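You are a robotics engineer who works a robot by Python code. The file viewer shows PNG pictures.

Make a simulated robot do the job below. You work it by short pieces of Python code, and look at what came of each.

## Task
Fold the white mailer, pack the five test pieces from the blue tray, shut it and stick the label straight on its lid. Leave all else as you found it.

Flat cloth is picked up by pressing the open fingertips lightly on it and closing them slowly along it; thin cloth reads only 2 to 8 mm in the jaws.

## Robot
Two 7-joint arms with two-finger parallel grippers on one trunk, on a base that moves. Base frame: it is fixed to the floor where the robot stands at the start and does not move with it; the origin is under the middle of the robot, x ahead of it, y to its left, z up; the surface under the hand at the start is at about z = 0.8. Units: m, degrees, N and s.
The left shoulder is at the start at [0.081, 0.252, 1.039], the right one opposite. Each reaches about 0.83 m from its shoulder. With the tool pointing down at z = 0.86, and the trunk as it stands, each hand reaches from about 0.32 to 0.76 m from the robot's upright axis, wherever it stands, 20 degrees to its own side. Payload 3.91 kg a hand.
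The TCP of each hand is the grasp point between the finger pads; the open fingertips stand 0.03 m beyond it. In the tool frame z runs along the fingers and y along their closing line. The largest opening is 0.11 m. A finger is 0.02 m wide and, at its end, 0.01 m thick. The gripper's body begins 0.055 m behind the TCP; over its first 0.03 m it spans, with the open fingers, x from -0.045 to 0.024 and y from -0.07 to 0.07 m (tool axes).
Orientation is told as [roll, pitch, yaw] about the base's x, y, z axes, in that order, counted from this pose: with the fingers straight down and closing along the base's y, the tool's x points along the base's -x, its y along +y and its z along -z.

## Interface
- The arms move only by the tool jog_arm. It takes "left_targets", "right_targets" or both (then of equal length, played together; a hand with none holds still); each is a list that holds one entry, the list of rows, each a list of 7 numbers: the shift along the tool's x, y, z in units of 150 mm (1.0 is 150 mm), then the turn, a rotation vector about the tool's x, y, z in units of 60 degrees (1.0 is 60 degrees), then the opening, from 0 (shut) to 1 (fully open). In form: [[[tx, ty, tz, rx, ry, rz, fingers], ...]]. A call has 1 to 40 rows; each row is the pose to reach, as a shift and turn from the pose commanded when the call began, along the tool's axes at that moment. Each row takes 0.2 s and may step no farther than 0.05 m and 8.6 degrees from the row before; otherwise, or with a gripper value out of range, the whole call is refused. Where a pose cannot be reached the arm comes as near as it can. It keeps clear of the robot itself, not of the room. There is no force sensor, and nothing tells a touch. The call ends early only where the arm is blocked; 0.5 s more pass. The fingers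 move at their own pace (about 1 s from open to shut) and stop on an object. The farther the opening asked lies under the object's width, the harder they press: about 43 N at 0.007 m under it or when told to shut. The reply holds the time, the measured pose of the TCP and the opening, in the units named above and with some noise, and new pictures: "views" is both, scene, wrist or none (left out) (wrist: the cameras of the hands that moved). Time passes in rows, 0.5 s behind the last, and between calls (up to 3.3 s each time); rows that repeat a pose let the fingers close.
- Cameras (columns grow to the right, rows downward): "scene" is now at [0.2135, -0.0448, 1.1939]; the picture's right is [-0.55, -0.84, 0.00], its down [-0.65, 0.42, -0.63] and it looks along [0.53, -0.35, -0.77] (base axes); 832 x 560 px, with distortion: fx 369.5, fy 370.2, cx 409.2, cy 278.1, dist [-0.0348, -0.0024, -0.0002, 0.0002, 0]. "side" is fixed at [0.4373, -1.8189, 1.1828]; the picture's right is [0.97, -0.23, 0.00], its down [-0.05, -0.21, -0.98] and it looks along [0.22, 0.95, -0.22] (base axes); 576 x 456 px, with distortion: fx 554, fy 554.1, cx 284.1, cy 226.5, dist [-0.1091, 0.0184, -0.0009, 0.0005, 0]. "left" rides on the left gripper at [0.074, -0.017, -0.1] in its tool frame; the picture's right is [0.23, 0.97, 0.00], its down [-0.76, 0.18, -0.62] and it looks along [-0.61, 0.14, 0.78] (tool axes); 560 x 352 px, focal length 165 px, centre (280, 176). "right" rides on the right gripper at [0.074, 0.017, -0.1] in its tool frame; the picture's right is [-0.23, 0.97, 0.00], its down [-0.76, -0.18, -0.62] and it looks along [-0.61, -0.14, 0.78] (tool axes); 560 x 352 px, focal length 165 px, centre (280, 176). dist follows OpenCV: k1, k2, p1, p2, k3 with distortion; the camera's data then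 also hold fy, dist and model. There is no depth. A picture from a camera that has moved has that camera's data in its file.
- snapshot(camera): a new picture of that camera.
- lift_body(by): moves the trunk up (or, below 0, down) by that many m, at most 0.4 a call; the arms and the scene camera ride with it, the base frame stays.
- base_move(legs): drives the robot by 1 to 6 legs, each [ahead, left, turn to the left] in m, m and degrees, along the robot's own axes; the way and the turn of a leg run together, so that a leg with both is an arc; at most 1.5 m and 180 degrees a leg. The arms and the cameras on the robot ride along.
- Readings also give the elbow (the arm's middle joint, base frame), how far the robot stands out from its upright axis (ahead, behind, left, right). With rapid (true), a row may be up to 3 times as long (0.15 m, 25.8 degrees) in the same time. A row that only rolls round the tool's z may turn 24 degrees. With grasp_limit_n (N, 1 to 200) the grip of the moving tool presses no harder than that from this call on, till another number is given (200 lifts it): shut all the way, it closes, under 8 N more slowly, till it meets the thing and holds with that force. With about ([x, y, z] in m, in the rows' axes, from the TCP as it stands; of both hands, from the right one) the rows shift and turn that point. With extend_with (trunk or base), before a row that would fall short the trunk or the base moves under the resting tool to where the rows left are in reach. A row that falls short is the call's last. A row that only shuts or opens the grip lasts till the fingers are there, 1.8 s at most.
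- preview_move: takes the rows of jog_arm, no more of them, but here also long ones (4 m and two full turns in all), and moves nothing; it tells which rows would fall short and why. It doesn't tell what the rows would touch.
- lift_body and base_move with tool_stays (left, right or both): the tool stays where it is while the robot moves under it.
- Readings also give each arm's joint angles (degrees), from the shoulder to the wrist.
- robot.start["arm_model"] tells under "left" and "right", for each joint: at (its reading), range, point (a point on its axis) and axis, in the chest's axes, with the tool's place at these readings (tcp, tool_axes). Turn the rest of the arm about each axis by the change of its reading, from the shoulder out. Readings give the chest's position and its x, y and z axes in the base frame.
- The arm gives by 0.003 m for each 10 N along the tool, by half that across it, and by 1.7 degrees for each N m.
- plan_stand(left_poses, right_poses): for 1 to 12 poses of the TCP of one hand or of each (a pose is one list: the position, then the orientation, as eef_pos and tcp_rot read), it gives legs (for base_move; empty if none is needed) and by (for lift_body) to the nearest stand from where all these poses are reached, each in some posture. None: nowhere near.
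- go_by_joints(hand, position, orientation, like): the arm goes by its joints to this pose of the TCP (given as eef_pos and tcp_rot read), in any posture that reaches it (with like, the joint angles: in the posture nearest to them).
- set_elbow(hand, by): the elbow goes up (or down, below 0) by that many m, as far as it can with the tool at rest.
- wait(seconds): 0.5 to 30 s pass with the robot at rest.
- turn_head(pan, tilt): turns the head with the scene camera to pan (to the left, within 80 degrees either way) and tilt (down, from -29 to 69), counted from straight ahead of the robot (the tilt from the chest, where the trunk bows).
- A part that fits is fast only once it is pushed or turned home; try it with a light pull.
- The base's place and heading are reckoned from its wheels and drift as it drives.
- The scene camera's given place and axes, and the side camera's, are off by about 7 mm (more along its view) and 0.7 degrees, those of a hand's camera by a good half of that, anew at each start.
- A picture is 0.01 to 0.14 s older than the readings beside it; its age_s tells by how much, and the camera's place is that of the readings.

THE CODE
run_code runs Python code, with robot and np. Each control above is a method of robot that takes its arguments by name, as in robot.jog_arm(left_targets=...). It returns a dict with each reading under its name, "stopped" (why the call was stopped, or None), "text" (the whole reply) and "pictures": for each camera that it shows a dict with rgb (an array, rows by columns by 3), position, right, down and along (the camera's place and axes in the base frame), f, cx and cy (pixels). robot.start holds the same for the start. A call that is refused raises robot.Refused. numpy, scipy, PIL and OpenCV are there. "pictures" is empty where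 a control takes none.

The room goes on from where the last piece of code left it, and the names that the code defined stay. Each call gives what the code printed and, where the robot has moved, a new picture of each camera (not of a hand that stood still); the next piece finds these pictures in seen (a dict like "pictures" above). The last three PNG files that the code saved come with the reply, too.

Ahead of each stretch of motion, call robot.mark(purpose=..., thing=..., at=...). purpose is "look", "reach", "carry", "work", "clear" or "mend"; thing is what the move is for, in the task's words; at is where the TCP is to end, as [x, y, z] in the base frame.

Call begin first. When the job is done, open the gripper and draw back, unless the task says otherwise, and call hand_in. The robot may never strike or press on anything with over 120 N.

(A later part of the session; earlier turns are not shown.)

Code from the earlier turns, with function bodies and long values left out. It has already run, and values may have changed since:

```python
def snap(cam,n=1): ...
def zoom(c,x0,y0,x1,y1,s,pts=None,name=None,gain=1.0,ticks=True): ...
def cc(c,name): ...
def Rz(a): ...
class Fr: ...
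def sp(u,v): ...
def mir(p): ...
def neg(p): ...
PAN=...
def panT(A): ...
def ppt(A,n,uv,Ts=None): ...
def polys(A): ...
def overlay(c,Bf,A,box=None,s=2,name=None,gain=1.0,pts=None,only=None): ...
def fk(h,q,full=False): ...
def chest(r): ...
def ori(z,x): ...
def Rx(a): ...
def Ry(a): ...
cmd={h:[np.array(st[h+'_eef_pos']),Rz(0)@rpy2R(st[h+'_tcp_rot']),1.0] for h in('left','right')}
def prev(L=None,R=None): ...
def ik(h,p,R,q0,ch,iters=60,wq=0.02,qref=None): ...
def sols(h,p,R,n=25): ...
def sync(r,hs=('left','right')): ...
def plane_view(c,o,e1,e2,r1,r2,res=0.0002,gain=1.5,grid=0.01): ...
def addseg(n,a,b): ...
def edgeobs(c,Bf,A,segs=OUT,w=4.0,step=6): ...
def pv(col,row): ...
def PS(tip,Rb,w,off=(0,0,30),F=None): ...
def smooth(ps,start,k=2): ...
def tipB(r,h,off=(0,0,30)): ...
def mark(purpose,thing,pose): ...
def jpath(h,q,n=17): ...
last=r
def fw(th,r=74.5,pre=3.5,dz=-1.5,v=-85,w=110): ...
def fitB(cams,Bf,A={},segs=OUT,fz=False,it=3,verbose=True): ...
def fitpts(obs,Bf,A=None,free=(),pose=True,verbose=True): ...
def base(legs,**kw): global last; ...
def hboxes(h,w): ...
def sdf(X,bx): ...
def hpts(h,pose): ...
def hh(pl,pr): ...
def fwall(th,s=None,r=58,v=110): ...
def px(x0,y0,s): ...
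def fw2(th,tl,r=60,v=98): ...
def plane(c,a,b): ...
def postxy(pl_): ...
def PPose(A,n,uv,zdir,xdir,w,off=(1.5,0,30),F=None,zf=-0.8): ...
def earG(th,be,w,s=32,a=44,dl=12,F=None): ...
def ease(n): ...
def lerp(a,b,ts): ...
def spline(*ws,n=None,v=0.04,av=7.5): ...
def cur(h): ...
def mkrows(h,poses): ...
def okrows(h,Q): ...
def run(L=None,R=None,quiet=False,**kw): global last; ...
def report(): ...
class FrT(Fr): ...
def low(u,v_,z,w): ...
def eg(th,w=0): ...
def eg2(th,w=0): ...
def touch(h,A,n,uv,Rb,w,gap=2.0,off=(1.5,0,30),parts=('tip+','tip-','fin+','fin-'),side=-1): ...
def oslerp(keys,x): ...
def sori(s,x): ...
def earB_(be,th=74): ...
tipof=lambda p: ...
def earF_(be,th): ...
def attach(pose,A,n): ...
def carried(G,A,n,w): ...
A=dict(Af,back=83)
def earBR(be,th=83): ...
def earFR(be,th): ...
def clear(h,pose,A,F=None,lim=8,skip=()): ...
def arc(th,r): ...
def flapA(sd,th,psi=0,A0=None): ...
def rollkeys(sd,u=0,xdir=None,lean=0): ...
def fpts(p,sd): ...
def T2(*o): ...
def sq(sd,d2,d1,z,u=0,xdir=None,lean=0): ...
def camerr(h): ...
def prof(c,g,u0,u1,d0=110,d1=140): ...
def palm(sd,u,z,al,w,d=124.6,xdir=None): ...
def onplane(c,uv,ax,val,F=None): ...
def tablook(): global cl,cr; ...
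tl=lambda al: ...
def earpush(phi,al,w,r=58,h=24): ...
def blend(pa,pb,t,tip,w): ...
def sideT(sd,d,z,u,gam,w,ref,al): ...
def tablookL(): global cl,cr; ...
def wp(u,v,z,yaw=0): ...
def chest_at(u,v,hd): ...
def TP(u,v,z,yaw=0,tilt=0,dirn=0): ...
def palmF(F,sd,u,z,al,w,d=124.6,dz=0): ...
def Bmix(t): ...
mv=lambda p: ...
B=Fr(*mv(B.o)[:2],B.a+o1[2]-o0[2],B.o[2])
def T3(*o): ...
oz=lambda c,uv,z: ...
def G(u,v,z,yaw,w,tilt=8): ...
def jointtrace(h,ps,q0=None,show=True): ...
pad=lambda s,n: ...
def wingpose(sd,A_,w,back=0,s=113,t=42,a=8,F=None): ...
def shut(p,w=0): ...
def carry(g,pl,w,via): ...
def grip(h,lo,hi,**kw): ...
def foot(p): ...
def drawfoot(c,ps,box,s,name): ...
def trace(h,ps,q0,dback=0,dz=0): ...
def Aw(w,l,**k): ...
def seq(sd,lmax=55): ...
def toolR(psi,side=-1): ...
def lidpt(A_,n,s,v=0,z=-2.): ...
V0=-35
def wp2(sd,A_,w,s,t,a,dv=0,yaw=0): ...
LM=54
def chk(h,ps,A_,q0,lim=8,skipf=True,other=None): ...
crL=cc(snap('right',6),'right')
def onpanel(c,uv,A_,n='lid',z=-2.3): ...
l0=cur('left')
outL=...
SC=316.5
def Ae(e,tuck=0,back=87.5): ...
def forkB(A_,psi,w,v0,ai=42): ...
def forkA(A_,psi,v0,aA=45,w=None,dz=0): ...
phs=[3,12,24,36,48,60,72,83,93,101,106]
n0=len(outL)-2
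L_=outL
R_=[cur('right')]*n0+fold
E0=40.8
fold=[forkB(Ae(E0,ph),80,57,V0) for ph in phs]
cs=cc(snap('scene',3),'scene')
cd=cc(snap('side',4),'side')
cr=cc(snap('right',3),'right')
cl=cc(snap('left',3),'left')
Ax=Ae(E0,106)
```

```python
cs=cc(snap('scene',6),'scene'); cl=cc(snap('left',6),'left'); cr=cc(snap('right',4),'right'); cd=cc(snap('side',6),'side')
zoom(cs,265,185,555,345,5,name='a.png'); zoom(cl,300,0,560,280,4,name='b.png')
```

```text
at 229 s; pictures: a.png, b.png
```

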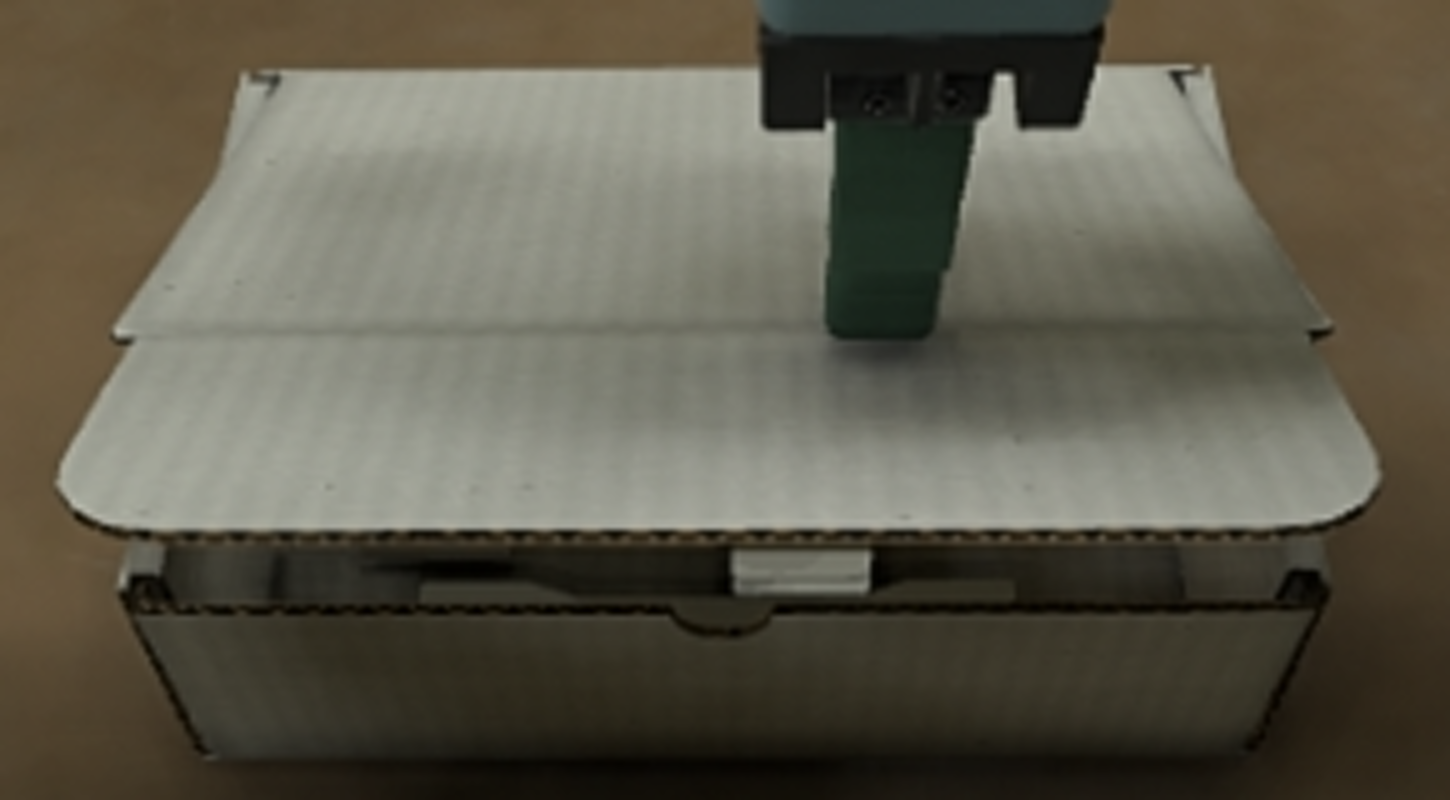

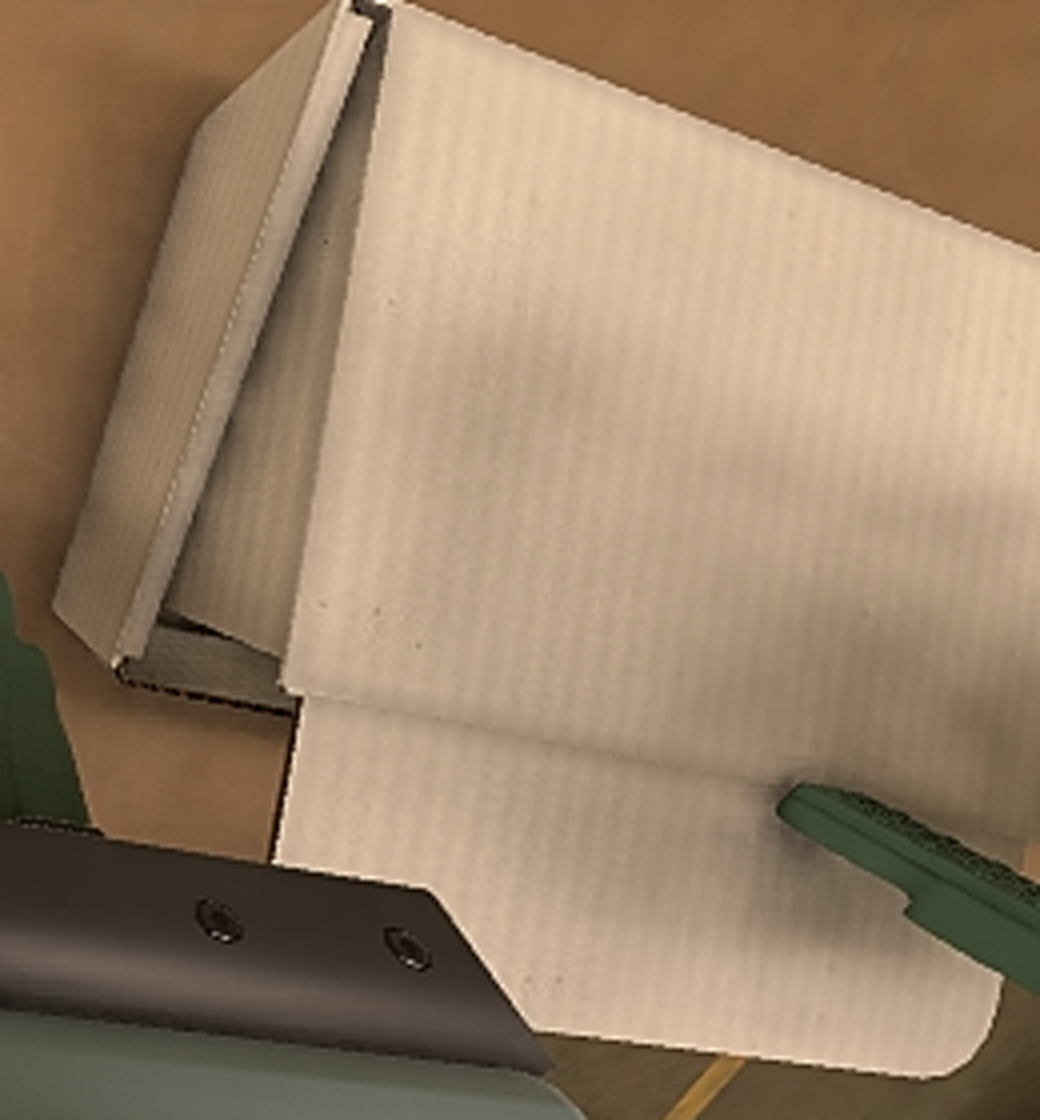

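```python
fs=px(265,185,5); fl=px(300,0,4)
for n,a,b in [('corner',(115,333),(283,690)),('notch',(134,337),(302,697)),('sp1',(168,287),(322,606)),('sp2',(241,283),(378,610)),('sp3',(291,297),(418,645)),('sp4',(272,162),(390,303)),('tsp',(475,490),(530,980)),('tsp2',(525,486),(558,982)),('hingeL',(282,72),(392,8)),('wallFL',(120,585),(113,663)),('botFL',(200,756),(54,607))]:
    print(n,T3((cs,fs(*a)),(cl,fl(*b))))
best=[]
for e in np.arange(20,25,.25):
    for ph in np.arange(-2,12,.5):
        A_=Ae(e,ph)
        res=[onpanel(cs,fs(500,331),A_)[0]-SC,onpanel(cs,fs(1100,329),A_)[0]-SC,onpanel(cl,fl(500,728),A_)[0]-SC,onpanel(cr,(306,60),A_)[0]-SC,
             onpanel(cs,fs(700,531),A_,'tuck')[0]-384,onpanel(cl,fl(740,1056),A_,'tuck')[0]-384,onpanel(cr,(433,85),A_,'tuck')[0]-384]
        best.append((np.sum(np.square(res)),e,ph,np.round(res,1)))
print(sorted(best,key=lambda x:x[0])[:3])
_,e1,ph1,_=sorted(best,key=lambda x:x[0])[0]; A_=Ae(e1,ph1)
print([onpanel(cs,fs(*q),A_).round(1) for q in [(115,333),(1333,329),(134,337),(1310,334),(282,72),(1172,70)]],[onpanel(cs,fs(*q),A_,'tuck').round(1) for q in [(58,478),(1381,470)]])
```

```text
corner (array([-63.2, 113.5, 137. ]), array([0.7, 0.7]))
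notch (array([-64.1, 109.2, 137.4]), array([1.2, 1.2]))
sp1 (array([-44.4, 108.2, 130.1]), array([1., 1.]))
sp2 (array([-42.6,  93.9, 129.1]), array([1., 1.]))
sp3 (array([-48.2,  82.4, 131.2]), array([1.2, 1.2]))
sp4 (array([ 21.7, 102.9, 101.8]), array([1., 1.]))
tsp (array([-116. ,   36.7,  158. ]), array([1.4, 1.4]))
tsp2 (array([-115.4,   28.6,  157.9]), array([1.1, 1.1]))
hingeL (array([ 82.8, 114.6,  76.7]), array([0.9, 0.9]))
wallFL (array([-80.4, 125.7,  75.3]), array([0.7, 0.7]))
botFL (array([-80.9, 125.5,   1. ]), array([1.3, 1.3]))
[(np.float64(19.949160625472516), np.float64(21.5), np.float64(1.0), array([-0.6, -0.1, -1.6, -1.6,  0.6,  2.3,  3. ])), (np.float64(20.535085210824583), np.float64(21.5), np.float64(0.5), array([-0.6, -0.1, -1.6, -1.6,  1.5,  2.1,  3. ])), (np.float64(20.60621488238712), np.float64(21.75), np.float64(1.5), array([ 0.8,  1.3, -1.5, -1.2,  1.2,  2.1,  3. ]))]
[array([315.6, 114.6,  -2.3]), array([ 316.8, -120.7,   -2.3]), array([317.4, 110.4,  -2.3]), array([ 318.9, -115.7,   -2.3]), array([165.4, 113.5,  -2.3]), array([ 168.4, -120.1,   -2.3])] [array([367.8, 109.6,  -2.3]), array([ 367.3, -114.9,   -2.3])]
at 229 s; pictures: none, as the robot has not moved
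```

```python
o=B.w(np.array([0,-2.7,0])/1000); B=Fr(o[0],o[1],B.a,B.o[2]); V0=-32.3
def tuckpose(A_,w,a=42,vt=94,dn=0):
    R_,t_=panT(A_)['tuck']; return PS(lidpt(A_,'tuck',SC+a,vt,-1.15-dn),R_@ori((0,-1,0),(-1,0,0)),w,off=(1.5,0,30))
An=Ae(21.6,1)
l0=cur('left'); tp=tuckpose(An,30); pre=tuckpose(An,30,vt=140); tt=tipof(pre)
appL=spline(l0,blend(l0,pre,0.55,(-84,186,140),26),blend(l0,pre,1,tt+[0,6,0],30),v=0.035)+[tuckpose(An,30,vt=v_) for v_ in (122,102,94)]
q=chk('left',appL,An,last['left_joint angles'],lim=12,other=cur('right'))
E1=30
st_=[(22,6),(23,15),(24.5,27),(26,40),(27.5,53),(28.5,66),(29.3,79),(29.8,91),(30,99)]
foldL=[tuckpose(Ae(e,ph),0) for e,ph in st_]
fin=forkB(Ae(E1,99),80,53,V0,ai=38)
o=trace('left',foldL,q)
for (e,ph),p,x in zip(st_,foldL,o): print(e,ph,x[0].round(),round(x[1],3),clear('left',shut(p,2.5),Ae(e,ph),lim=14,skip=('tuck',)),hh(p,fin),'tip',lidpt(Ae(e,ph),'tuck',384,0,-2.3).round())
print(prev(L=appL+foldL)); print(tipof(cur('right')),tipof(fin),forkA(Ae(E1,99),80,V0,aA=45)[2]*110,tipof(forkA(Ae(E1,99),80,V0,aA=45)))
```

```text
[-63. 202. 123.] 18 [133.  57. -85. 129. -89.  86.  74.]  {} 139.3
[-66. 200. 125.] 19 [127.  60. -78. 128. -86.  84.  71.]  {} 146.7
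[-70. 197. 128.] 21 [123.  63. -73. 127. -82.  80.  69.]  {} 154.9
[-73. 194. 131.] 22 [118.  65. -69. 126. -77.  76.  66.]  {} 163.8
[-77. 191. 134.] 24 [114.  68. -66. 125. -72.  72.  63.]  {} 173.1
[-80. 189. 137.] 25 [109.  70. -64. 124. -66.  67.  59.]  {} 177.7
[-84. 186. 140.] 26 [104.  72. -61. 123. -60.  63.  54.]  {} 174.8
[-87. 183. 142.] 27 [100.  74. -59. 122. -53.  59.  49.]  {} 171.9
[-90. 178. 144.] 28 [ 95.  75. -58. 121. -45.  56.  44.]  {} 167.7
[-94. 171. 146.] 28 [ 90.  75. -56. 121. -38.  53.  38.]  {} 162.7
[-97. 163. 148.] 29 [ 84.  75. -55. 121. -30.  50.  32.]  {} 157.2
[-101.  155.  149.] 30 [ 79.  74. -53. 121. -23.  48.  26.]  {} 151.9
[-104.  146.  150.] 30 [ 74.  72. -52. 120. -16.  46.  19.]  {} 146.9
[-104.  122.  150.] 30 [ 75.  69. -53. 122. -19.  43.  22.]  {} 125.8
[-104.  102.  150.] 30 [ 76.  66. -54. 123. -22.  39.  25.]  {} 109.1
[-104.   94.  150.] 30 [ 77.  65. -55. 123. -24.  38.  26.]  {} 102.8
22 6 [ 75.  64. -53. 123. -25.  39.  22.] 0.0 {} 97.6 tip [-128.    0.  156.]
23 15 [ 73.  64. -51. 123. -26.  39.  15.] 0.0 {} 99.5 tip [-129.    0.  149.]
24.5 27 [ 70.  62. -48. 123. -29.  40.   6.] 0.0 {} 100.7 tip [-128.    0.  141.]
26 40 [ 68.  61. -46. 122. -31.  41.  -4.] 0.0 {} 102.4 tip [-125.    0.  131.]
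27.5 53 [ 66.  59. -43. 121. -34.  43. -14.] 0.0 {} 104.3 tip [-119.    0.  122.]
28.5 66 [ 64.  57. -41. 119. -36.  44. -24.] 0.0 {} 107.2 tip [-111.    0.  112.]
29.3 79 [ 63.  55. -39. 117. -39.  46. -35.] 0.0 {'wL/fin-': 12.6} 110.5 tip [-100.    0.  103.]
29.8 91 [ 62.  52. -37. 115. -41.  48. -45.] 0.0 {'wL/tip-': 8.1, 'wL/fin-': 6.6} 113.8 tip [-89.   0.  96.]
30 99 [ 61.  51. -35. 114. -42.  50. -53.] 0.0 {'wL/tip-': 3.5, 'wL/fin-': 4.8} 116.1 tip [-80.   0.  93.]
every row is in reach
[-27.9856 -30.8    147.263 ] [-43.4604 -30.8    124.8785] 54.955169845827164 [-40.7316 -30.8    129.649 ]
at 229 s; pictures: scene, side
```

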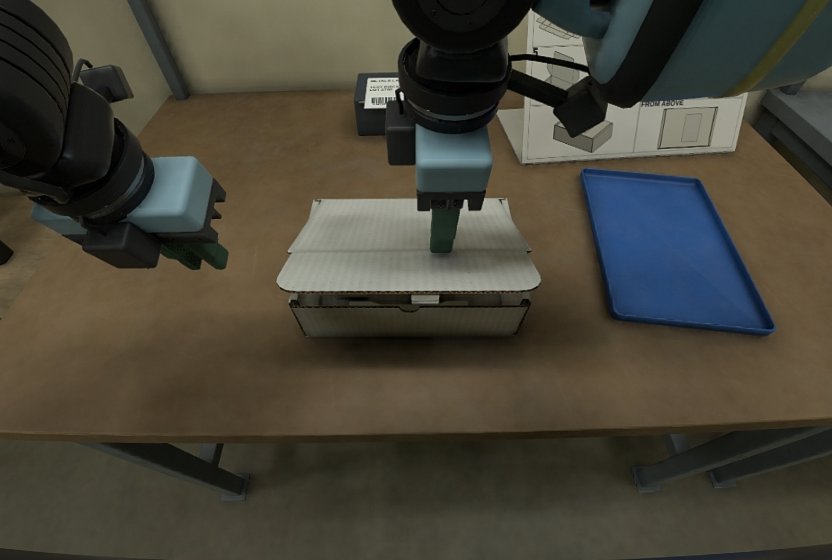

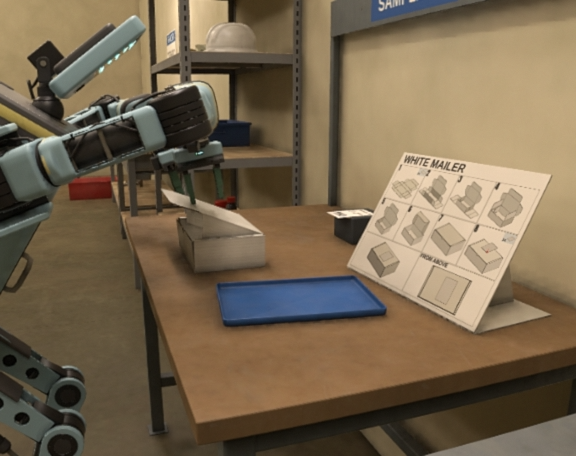

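```python
print([(B.l(x[2][3])*1000).round() for x in o[::4]],(B.l(last['left_elbow'])*1000).round())
AT=44
pre=tuckpose(An,30,a=AT,vt=140); tt=tipof(pre); tp=tuckpose(An,30,a=AT)
appL=spline(l0,blend(l0,pre,0.55,(-84,186,140),26),blend(l0,pre,1,tt+[0,6,0],30),v=0.035,av=8)+[tuckpose(An,30,a=AT,vt=v_) for v_ in (122,102,94)]
mark('mend','tuck flap of the lid',tp)
r=run(L=appL)
cs=cc(snap('scene',3),'scene'); cl=cc(snap('left',3),'left')
overlay(cs,B,An,box=(200,150,620,400),s=3,name='a.png',only=('lid','tuck','front')); overlay(cl,B,An,s=2,name='b.png',only=('lid','tuck','front','wL','oL'))
```

```text
[array([-318.,  537.,  137.]), array([-322.,  523.,  102.]), array([-315.,  495.,   63.])] [-238.  493.  345.]
t 232.4 left tip [-104.3   91.4  152.6] err [ 1.8 -2.6  1.6] [-0.2  0.3  0.2] w 0.0295 q [108.  69. -91. 124.   1.  35.   4.]
t 232.4 right tip [-27.6 -29.2 146.6] err [ 0.3  1.7 -0.6] [-0.1 -0.2  0. ] w 0.0573 q [142.  18. -92. 102.  98. -89.  -7.]
at 232 s; pictures: scene, left, side, a.png, b.png
```

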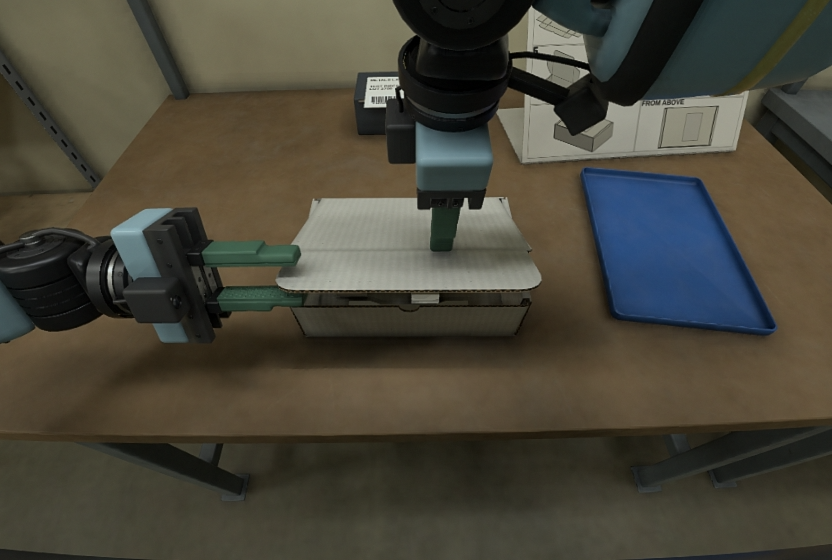

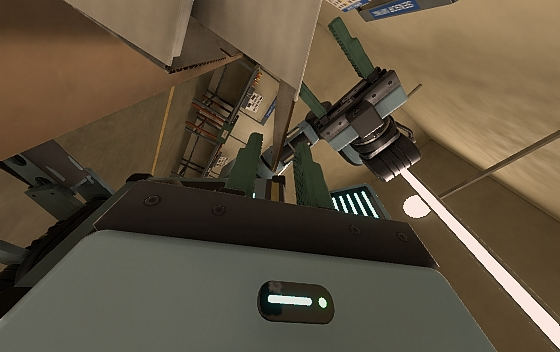

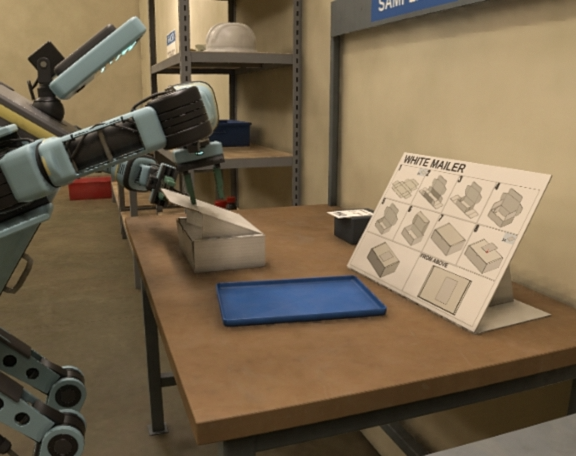

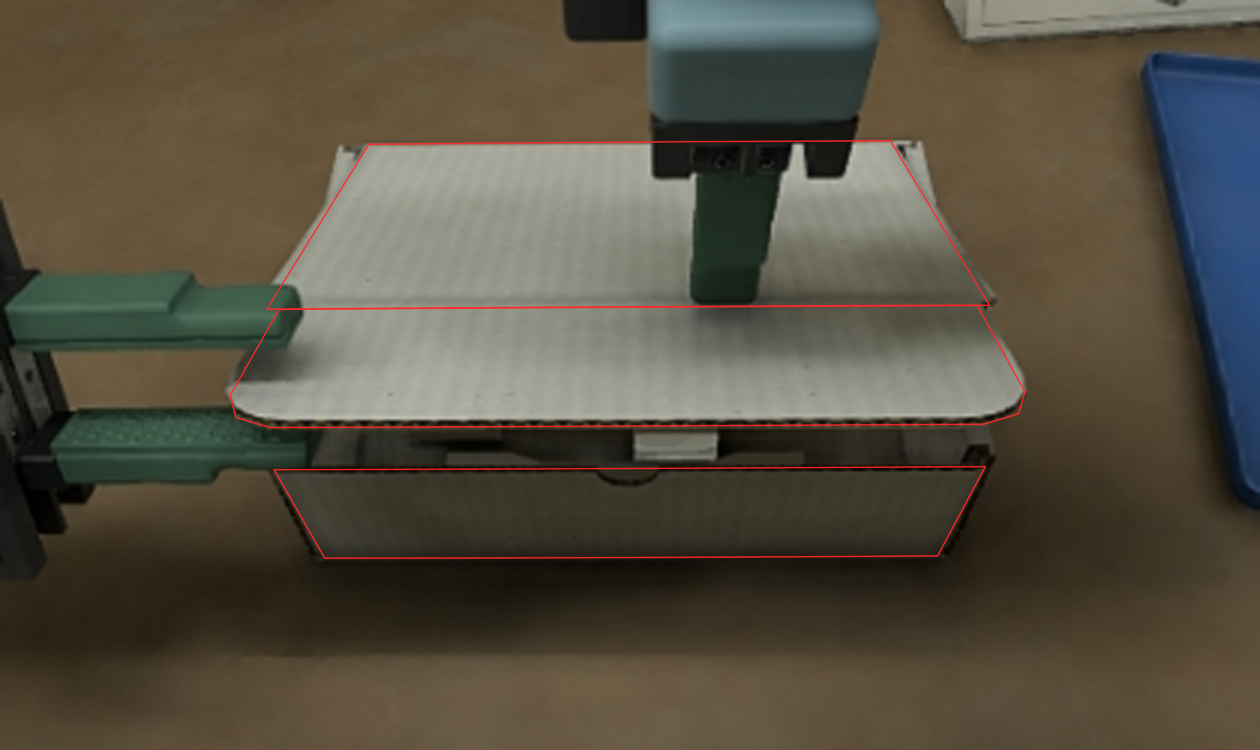

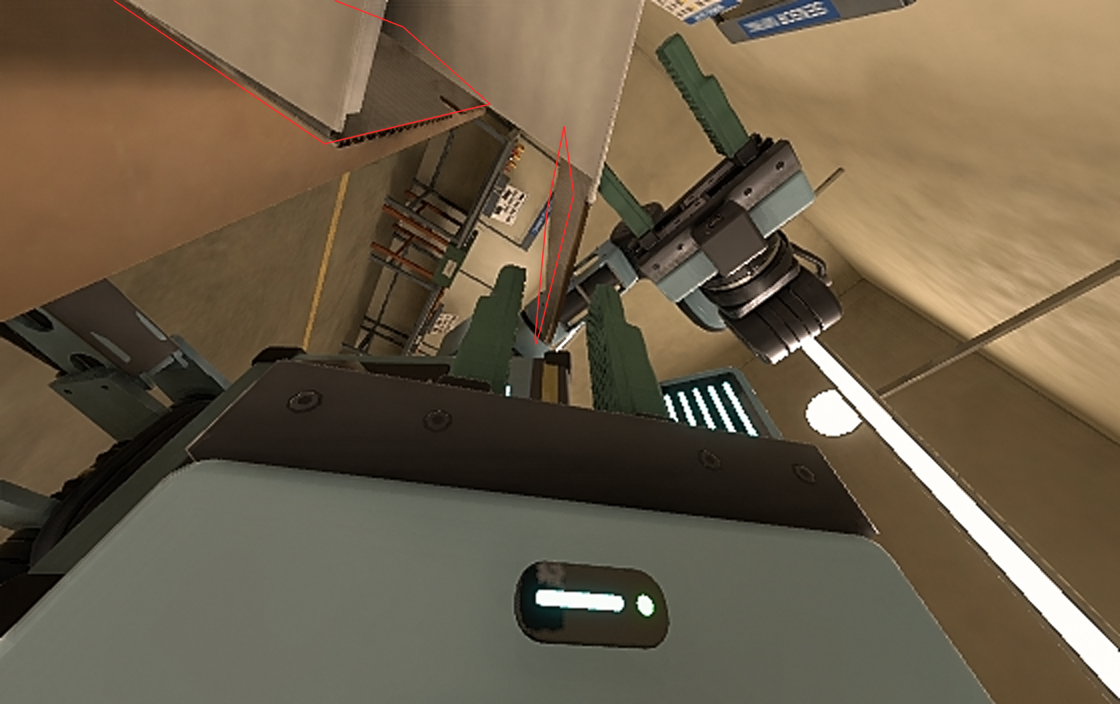

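```python
cmd['left'][0]=cmd['left'][0]+B.R@np.array([1.0,-2.0,1.2])/1000
r0=cur('right')
waitR=PS((-42,V0,175),toolR(80),57,off=(1.5,0,30))
st_=[(21.8,3),(22.3,9),(23.2,17),(24.3,26),(25.5,35),(26.6,44),(27.6,53),(28.4,62),(29,71),(29.5,80),(29.8,88),(30,94),(30,99)]
foldL=[tuckpose(Ae(e,ph),0,a=AT) for e,ph in st_]
upR=spline(r0,waitR,n=4)
print(prev(L=foldL,R=upR+[waitR]*(len(foldL)-4)))
mark('work','tuck flap of the lid',foldL[-1])
r=run(L=[tuckpose(An,0,a=AT)]*3,quiet=True); print(r['left_width'])
if r['left_width']<0.006:
    r=run(L=foldL,R=upR)
    Ax=Ae(30,99)
    cs=cc(snap('scene',3),'scene'); cl=cc(snap('left',3),'left'); cd=cc(snap('side',4),'side')
    overlay(cs,B,Ax,box=(200,150,620,400),s=3,name='a.png',only=('lid','tuck','front')); overlay(cl,B,Ax,s=2,name='b.png',only=('lid','tuck','front','wL','oL')); overlay(cd,B,Ax,box=(150,140,290,290),s=6,name='c.png',only=('lid','tuck','front'))
```

```text
every row is in reach
0.0017
t 236.0 left tip [-71.6  93.9 114.1] err [-0.5 -0.1  1.2] [-0.1  0.9  0.2] w 0.0017 q [ 88.  62. -71. 114. -13.  40. -76.]
t 236.0 right tip [-39.9 -29.6 170.8] err [ 2.   1.3 -4.2] [-0.1 -0.2  0. ] w 0.0573 q [145.  18. -91. 102. 102. -90.  -6.]
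at 236 s; pictures: scene, right, left, side, a.png, b.png, c.png
```

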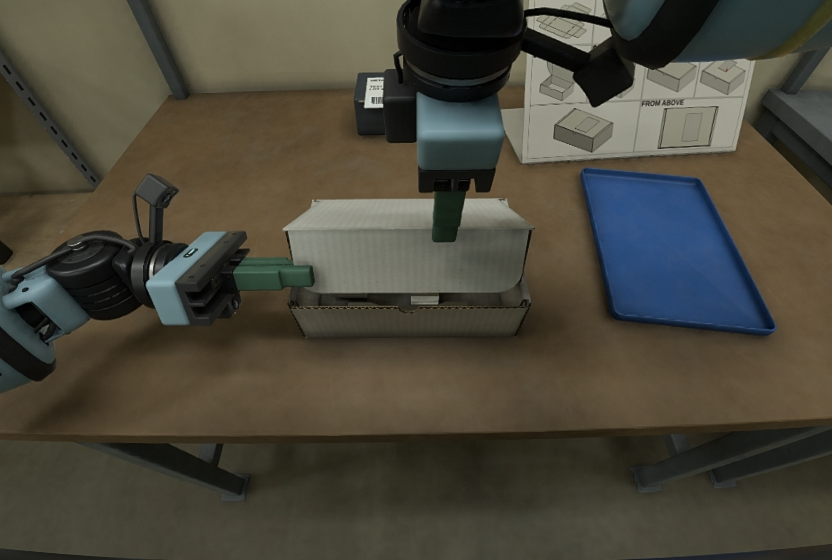

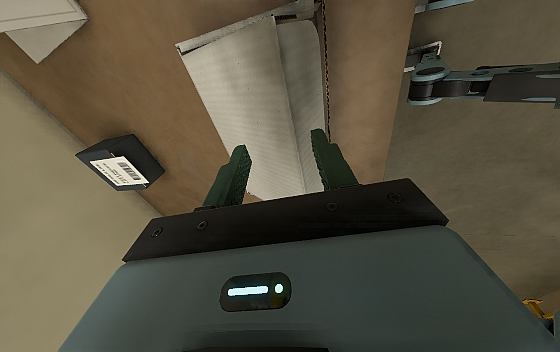

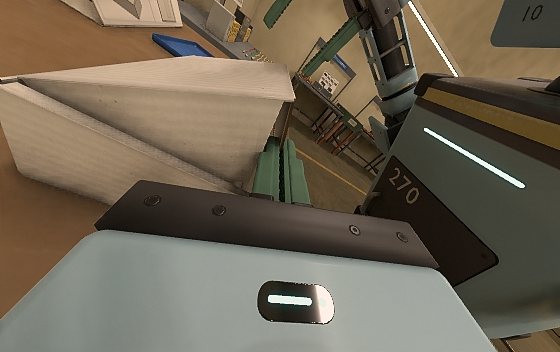

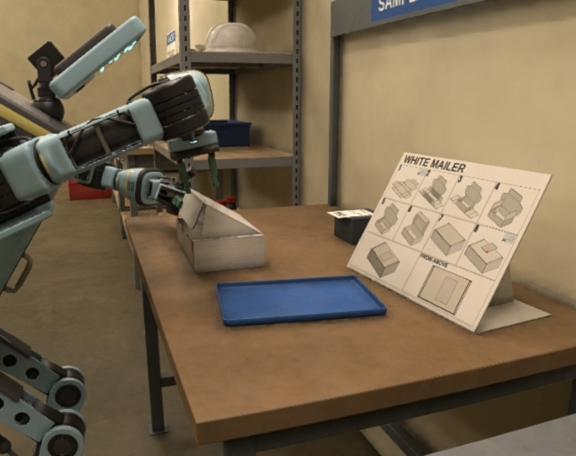

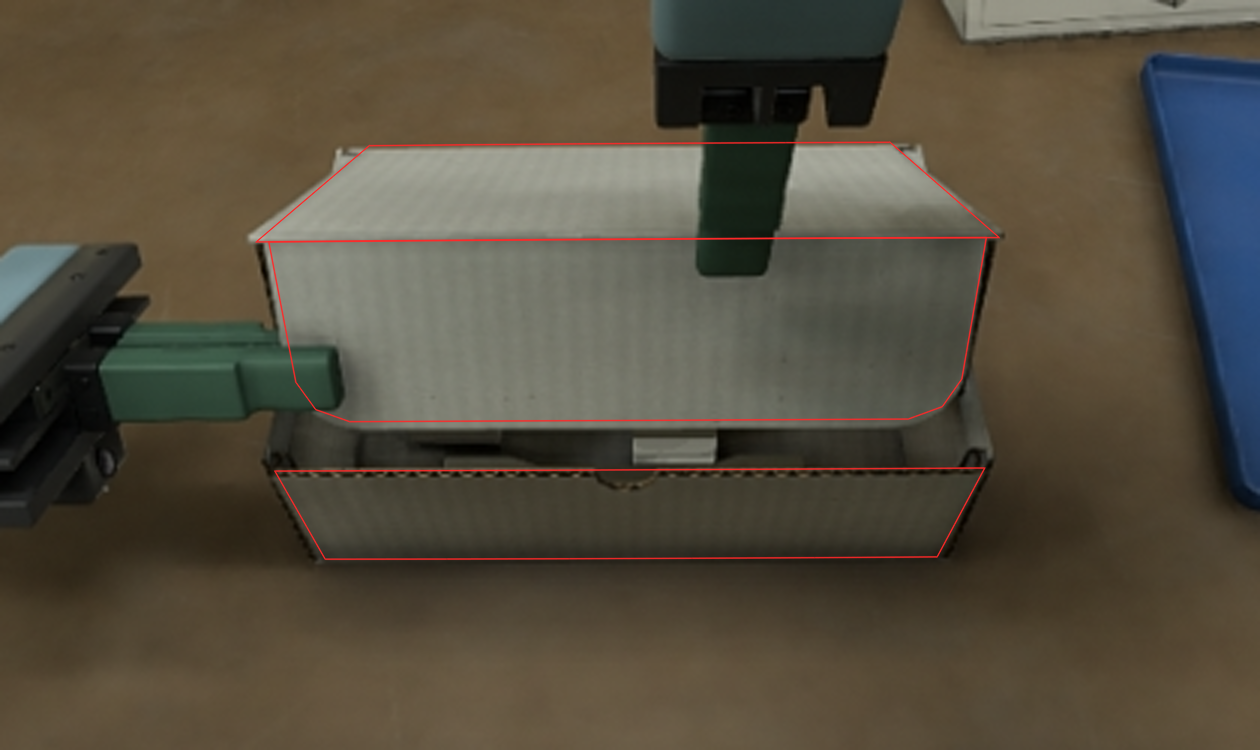

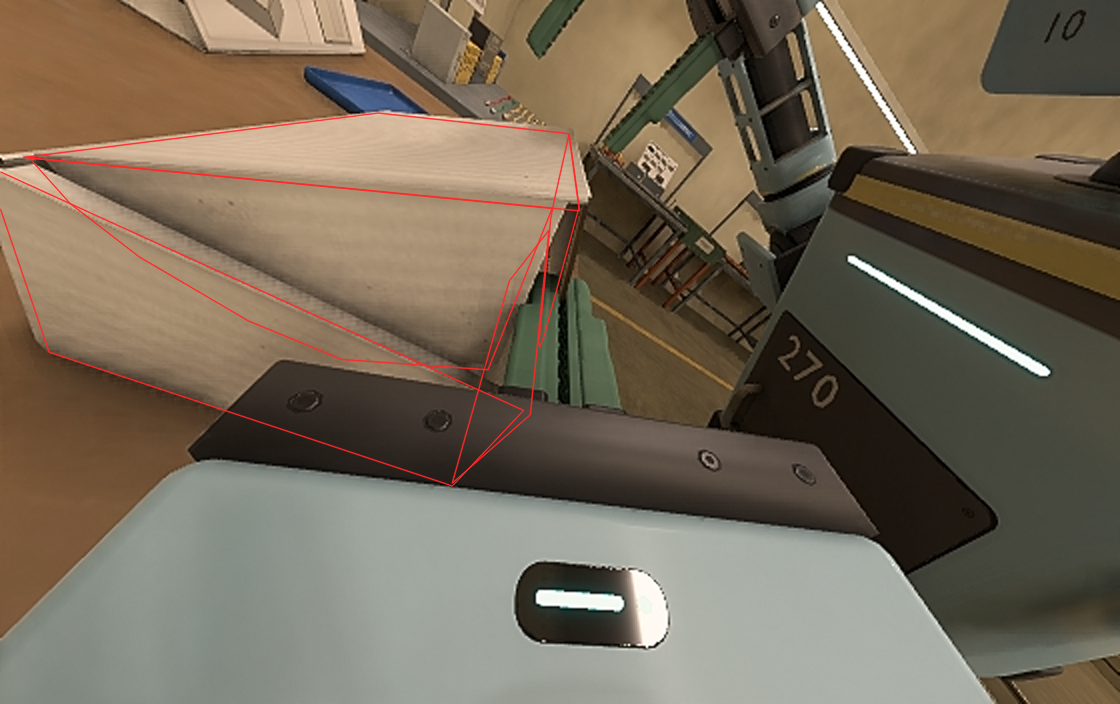

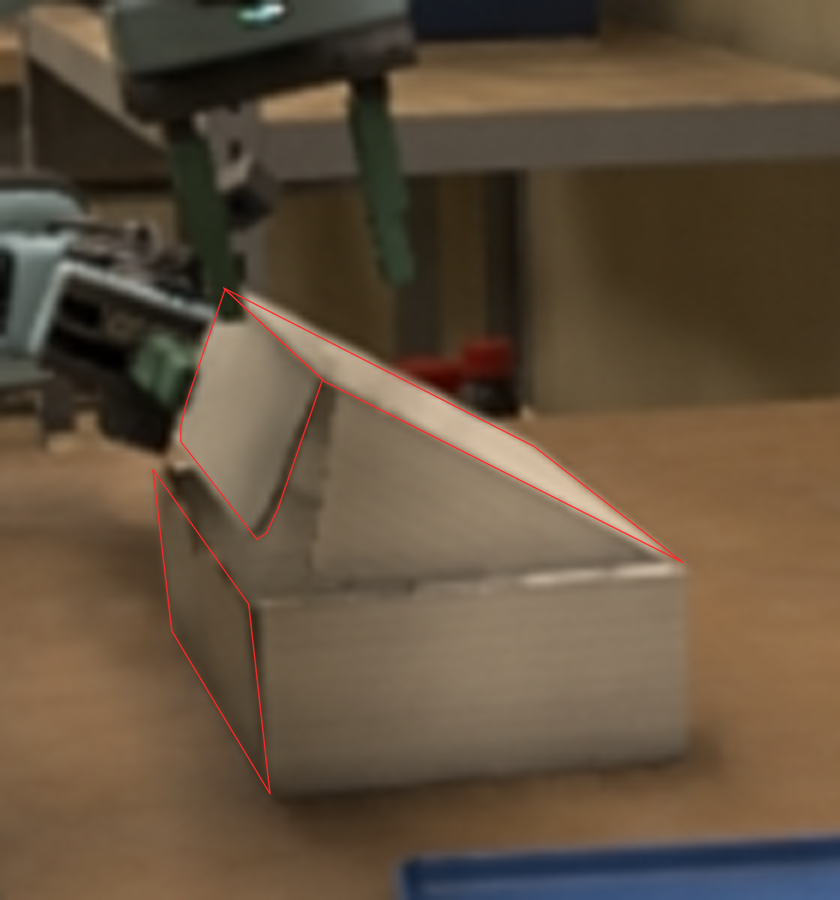

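```python
def corner(A_,aA,aB,v0,dw=0,lift=0):
    PA=lidpt(A_,'lid',SC-aA,v0,-2.3); PB=lidpt(A_,'tuck',SC+aB,v0,-2.3); d=PB-PA; w=np.linalg.norm(d)
    psi=np.degrees(np.arctan2(-d[0],-d[2])); Rb=toolR(psi)
    return PS((PA+PB)/2-Rb[:,2]*lift,Rb,w+dw,off=(1.5,0,30)),psi,w
Ah=Ae(30.3,98)
c0,psi0,w0=corner(Ah,53,40,V0,dw=1.5); print(psi0,w0,tipof(c0))
down=[corner(Ah,53,40,V0,dw=1.5,lift=l)[0] for l in (38,20,7,0)]
print([clear('right',p,Ah,lim=5) for p in down],hh(cur('left'),c0),prev(R=down))
mark('reach','lid of the mailer',c0)
r=run(R=down)
cl=cc(snap('left',3),'left'); cr=cc(snap('right',3),'right'); cd=cc(snap('side',4),'side')
overlay(cl,B,Ah,box=(200,20,380,200),s=5,name='a.png',only=('lid','tuck')); overlay(cr,B,Ah,s=2,name='b.png',only=('lid','tuck','front')); zoom(cd,150,160,290,290,6,name='c.png')
```

```text
79.95103629028587 65.22725797659383 [-38.5648 -30.8    125.2081]
[{}, {}, {}, {'lid/tip-': 3.1, 'tuck/tip+': 3.6}] 116.3 every row is in reach
t 237.2 left tip [-71.8  93.8 114.1] err [-0.8 -0.2  1.2] [-0.1  0.9  0.4] w 0.0017 q [ 88.  62. -71. 114. -13.  40. -76.]
t 237.2 right tip [-39.2 -29.9 125.5] err [-0.7  1.   0.3] [-0.1 -0.2  0. ] w 0.067 q [141.  19. -94. 105.  97. -87.  -4.]
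at 237 s; pictures: scene, right, side, a.png, b.png, c.png
```

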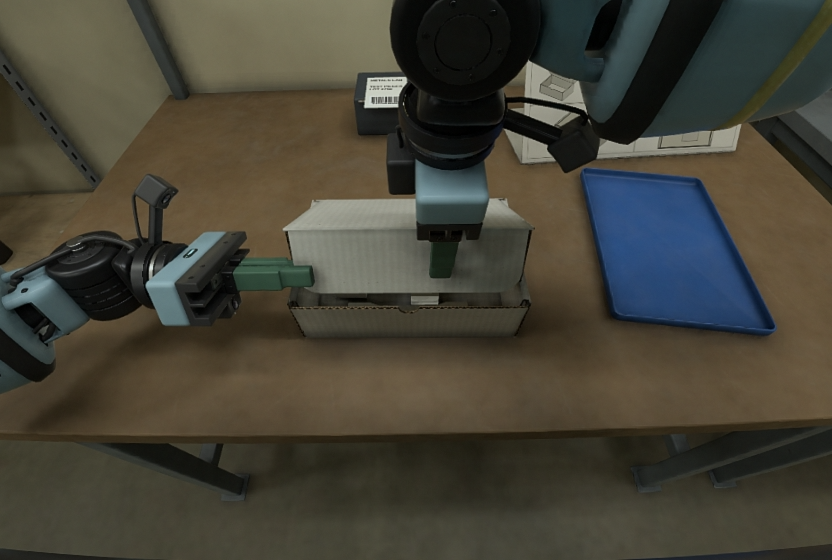

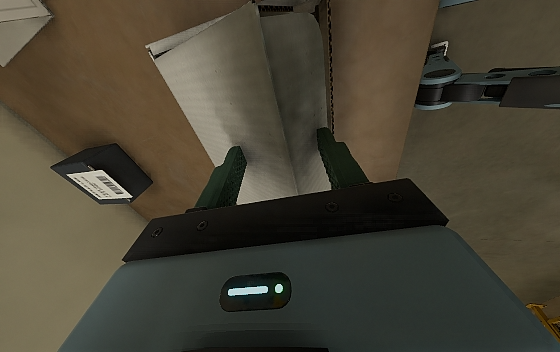

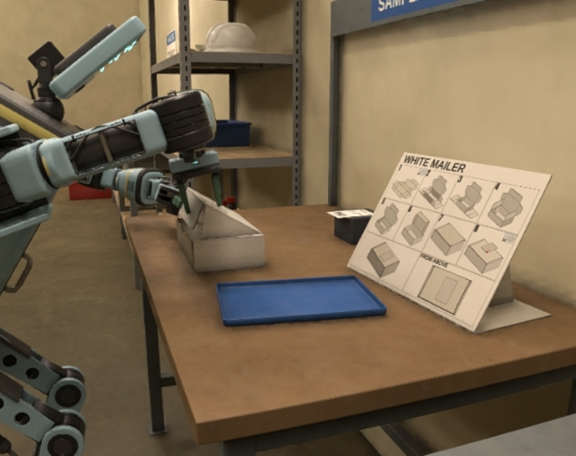

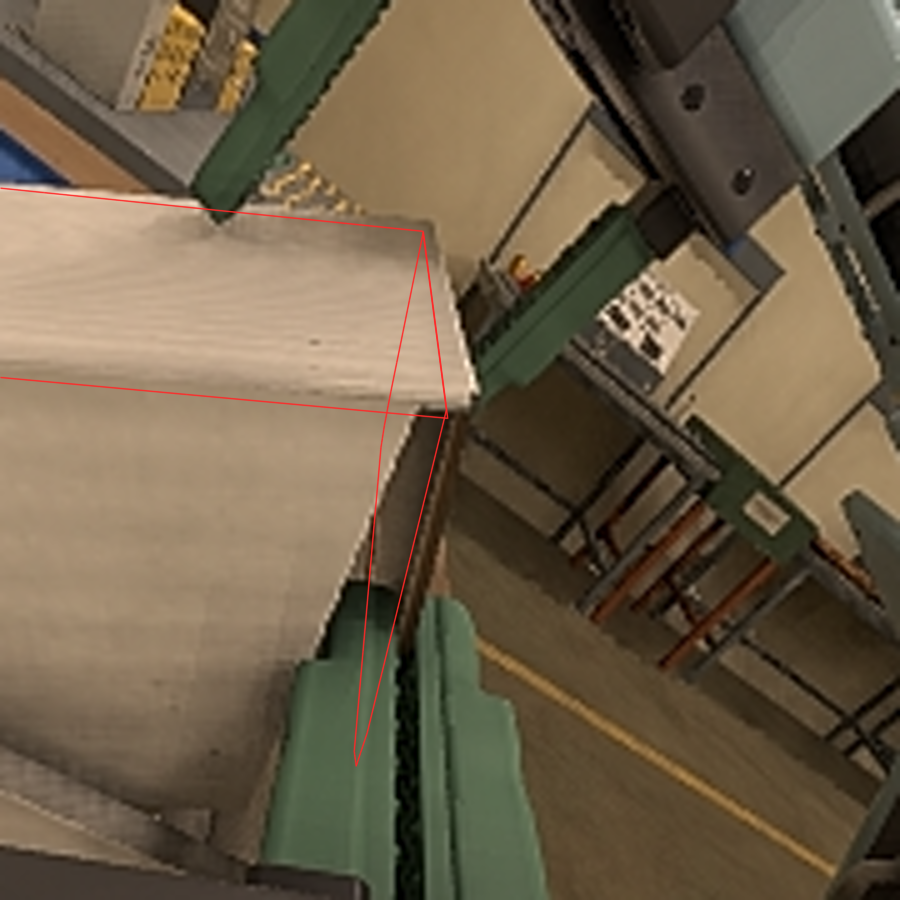

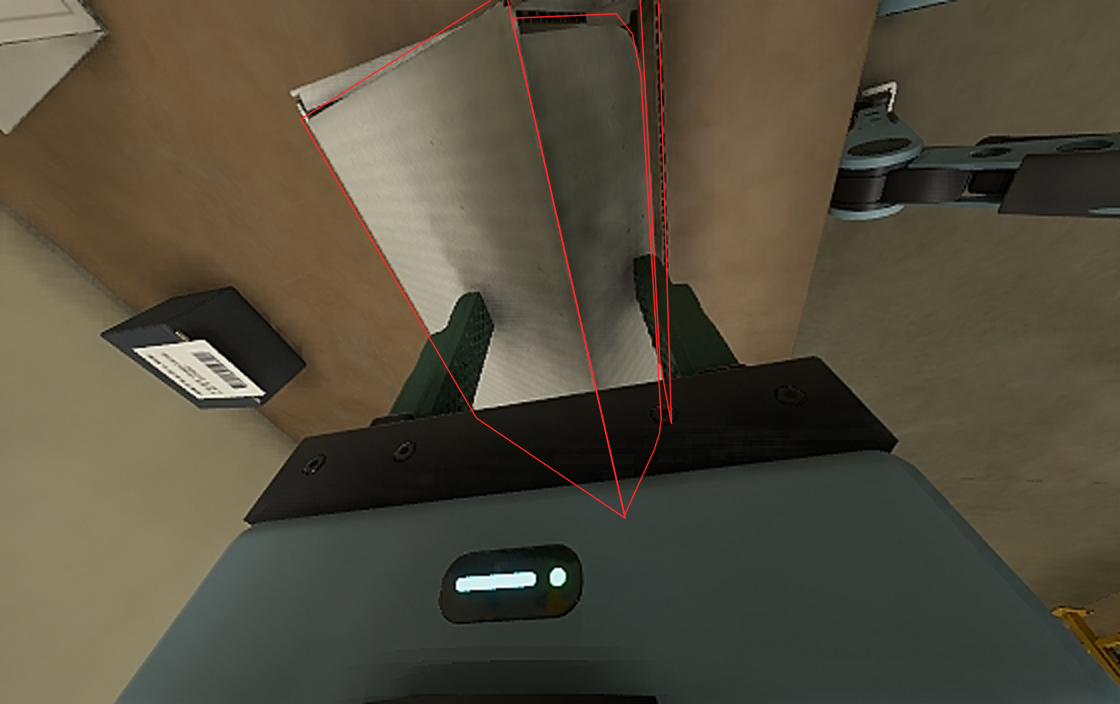

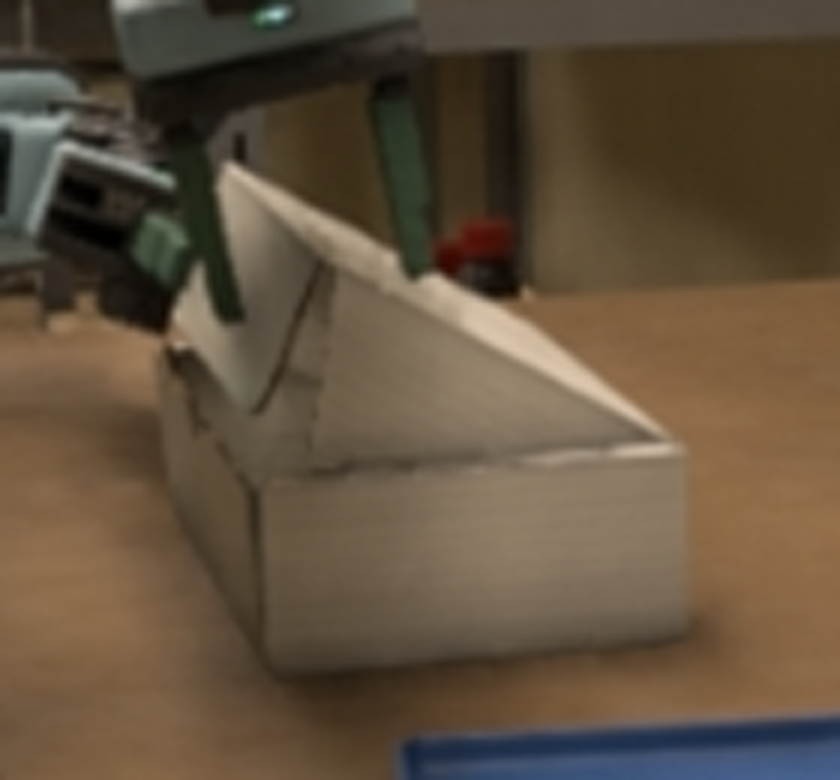

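```python
Ap=Ae(30,99)
oL=[tuckpose(Ap,6.5,a=AT,dn=1.2),tuckpose(Ap,6.5,a=AT,dn=1.6),tuckpose(Ap,6.5,a=AT,dn=1.6,vt=108),tuckpose(Ap,6.5,a=AT,dn=2,vt=135),tuckpose(Ap,6.5,a=AT,dn=2,vt=160)]
c1,psi1,w1=corner(Ae(30,105),53,40,V0,dw=-1.5); c2_,psi2,w2=corner(Ae(28,105),53,40,V0,dw=-1.5); print(psi1,w1,psi2,w2)
r0=cur('right')
mark('clear','tuck flap of the lid',oL[-1])
r=run(L=oL[:4],quiet=True)
mark('work','tuck flap of the lid',c2_)
r=run(L=[oL[4]],R=[c1,c1,c2_])
Ah=Ae(28,105)
cl=cc(snap('left',3),'left'); cr=cc(snap('right',3),'right'); cd=cc(snap('side',4),'side')
overlay(cl,B,Ah,box=(150,20,380,220),s=5,name='a.png',only=('lid','tuck','front')); overlay(cr,B,Ah,s=2,name='b.png',only=('lid','tuck','front')); overlay(cd,B,Ah,box=(150,160,290,290),s=6,name='c.png',only=('lid','tuck','front'))
```

```text
77.21148972618063 61.1404009043853 75.21148972618059 61.14040090438528
t 239.8 left tip [-72.1 158.4 115.6] err [ 0.9 -1.6  1.8] [-0.5  0.2  0.1] w 0.0073 q [ 84.  69. -67. 110. -10.  51. -80.]
t 239.8 right tip [-39.5 -29.7 119.9] err [-1.4  1.   0.5] [ 0.1 -0.2  0.4] w 0.0598 q [141.  19. -95. 109.  92. -86.  -0.]
at 240 s; pictures: scene, right, left, side, a.png, b.png, c.png
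```

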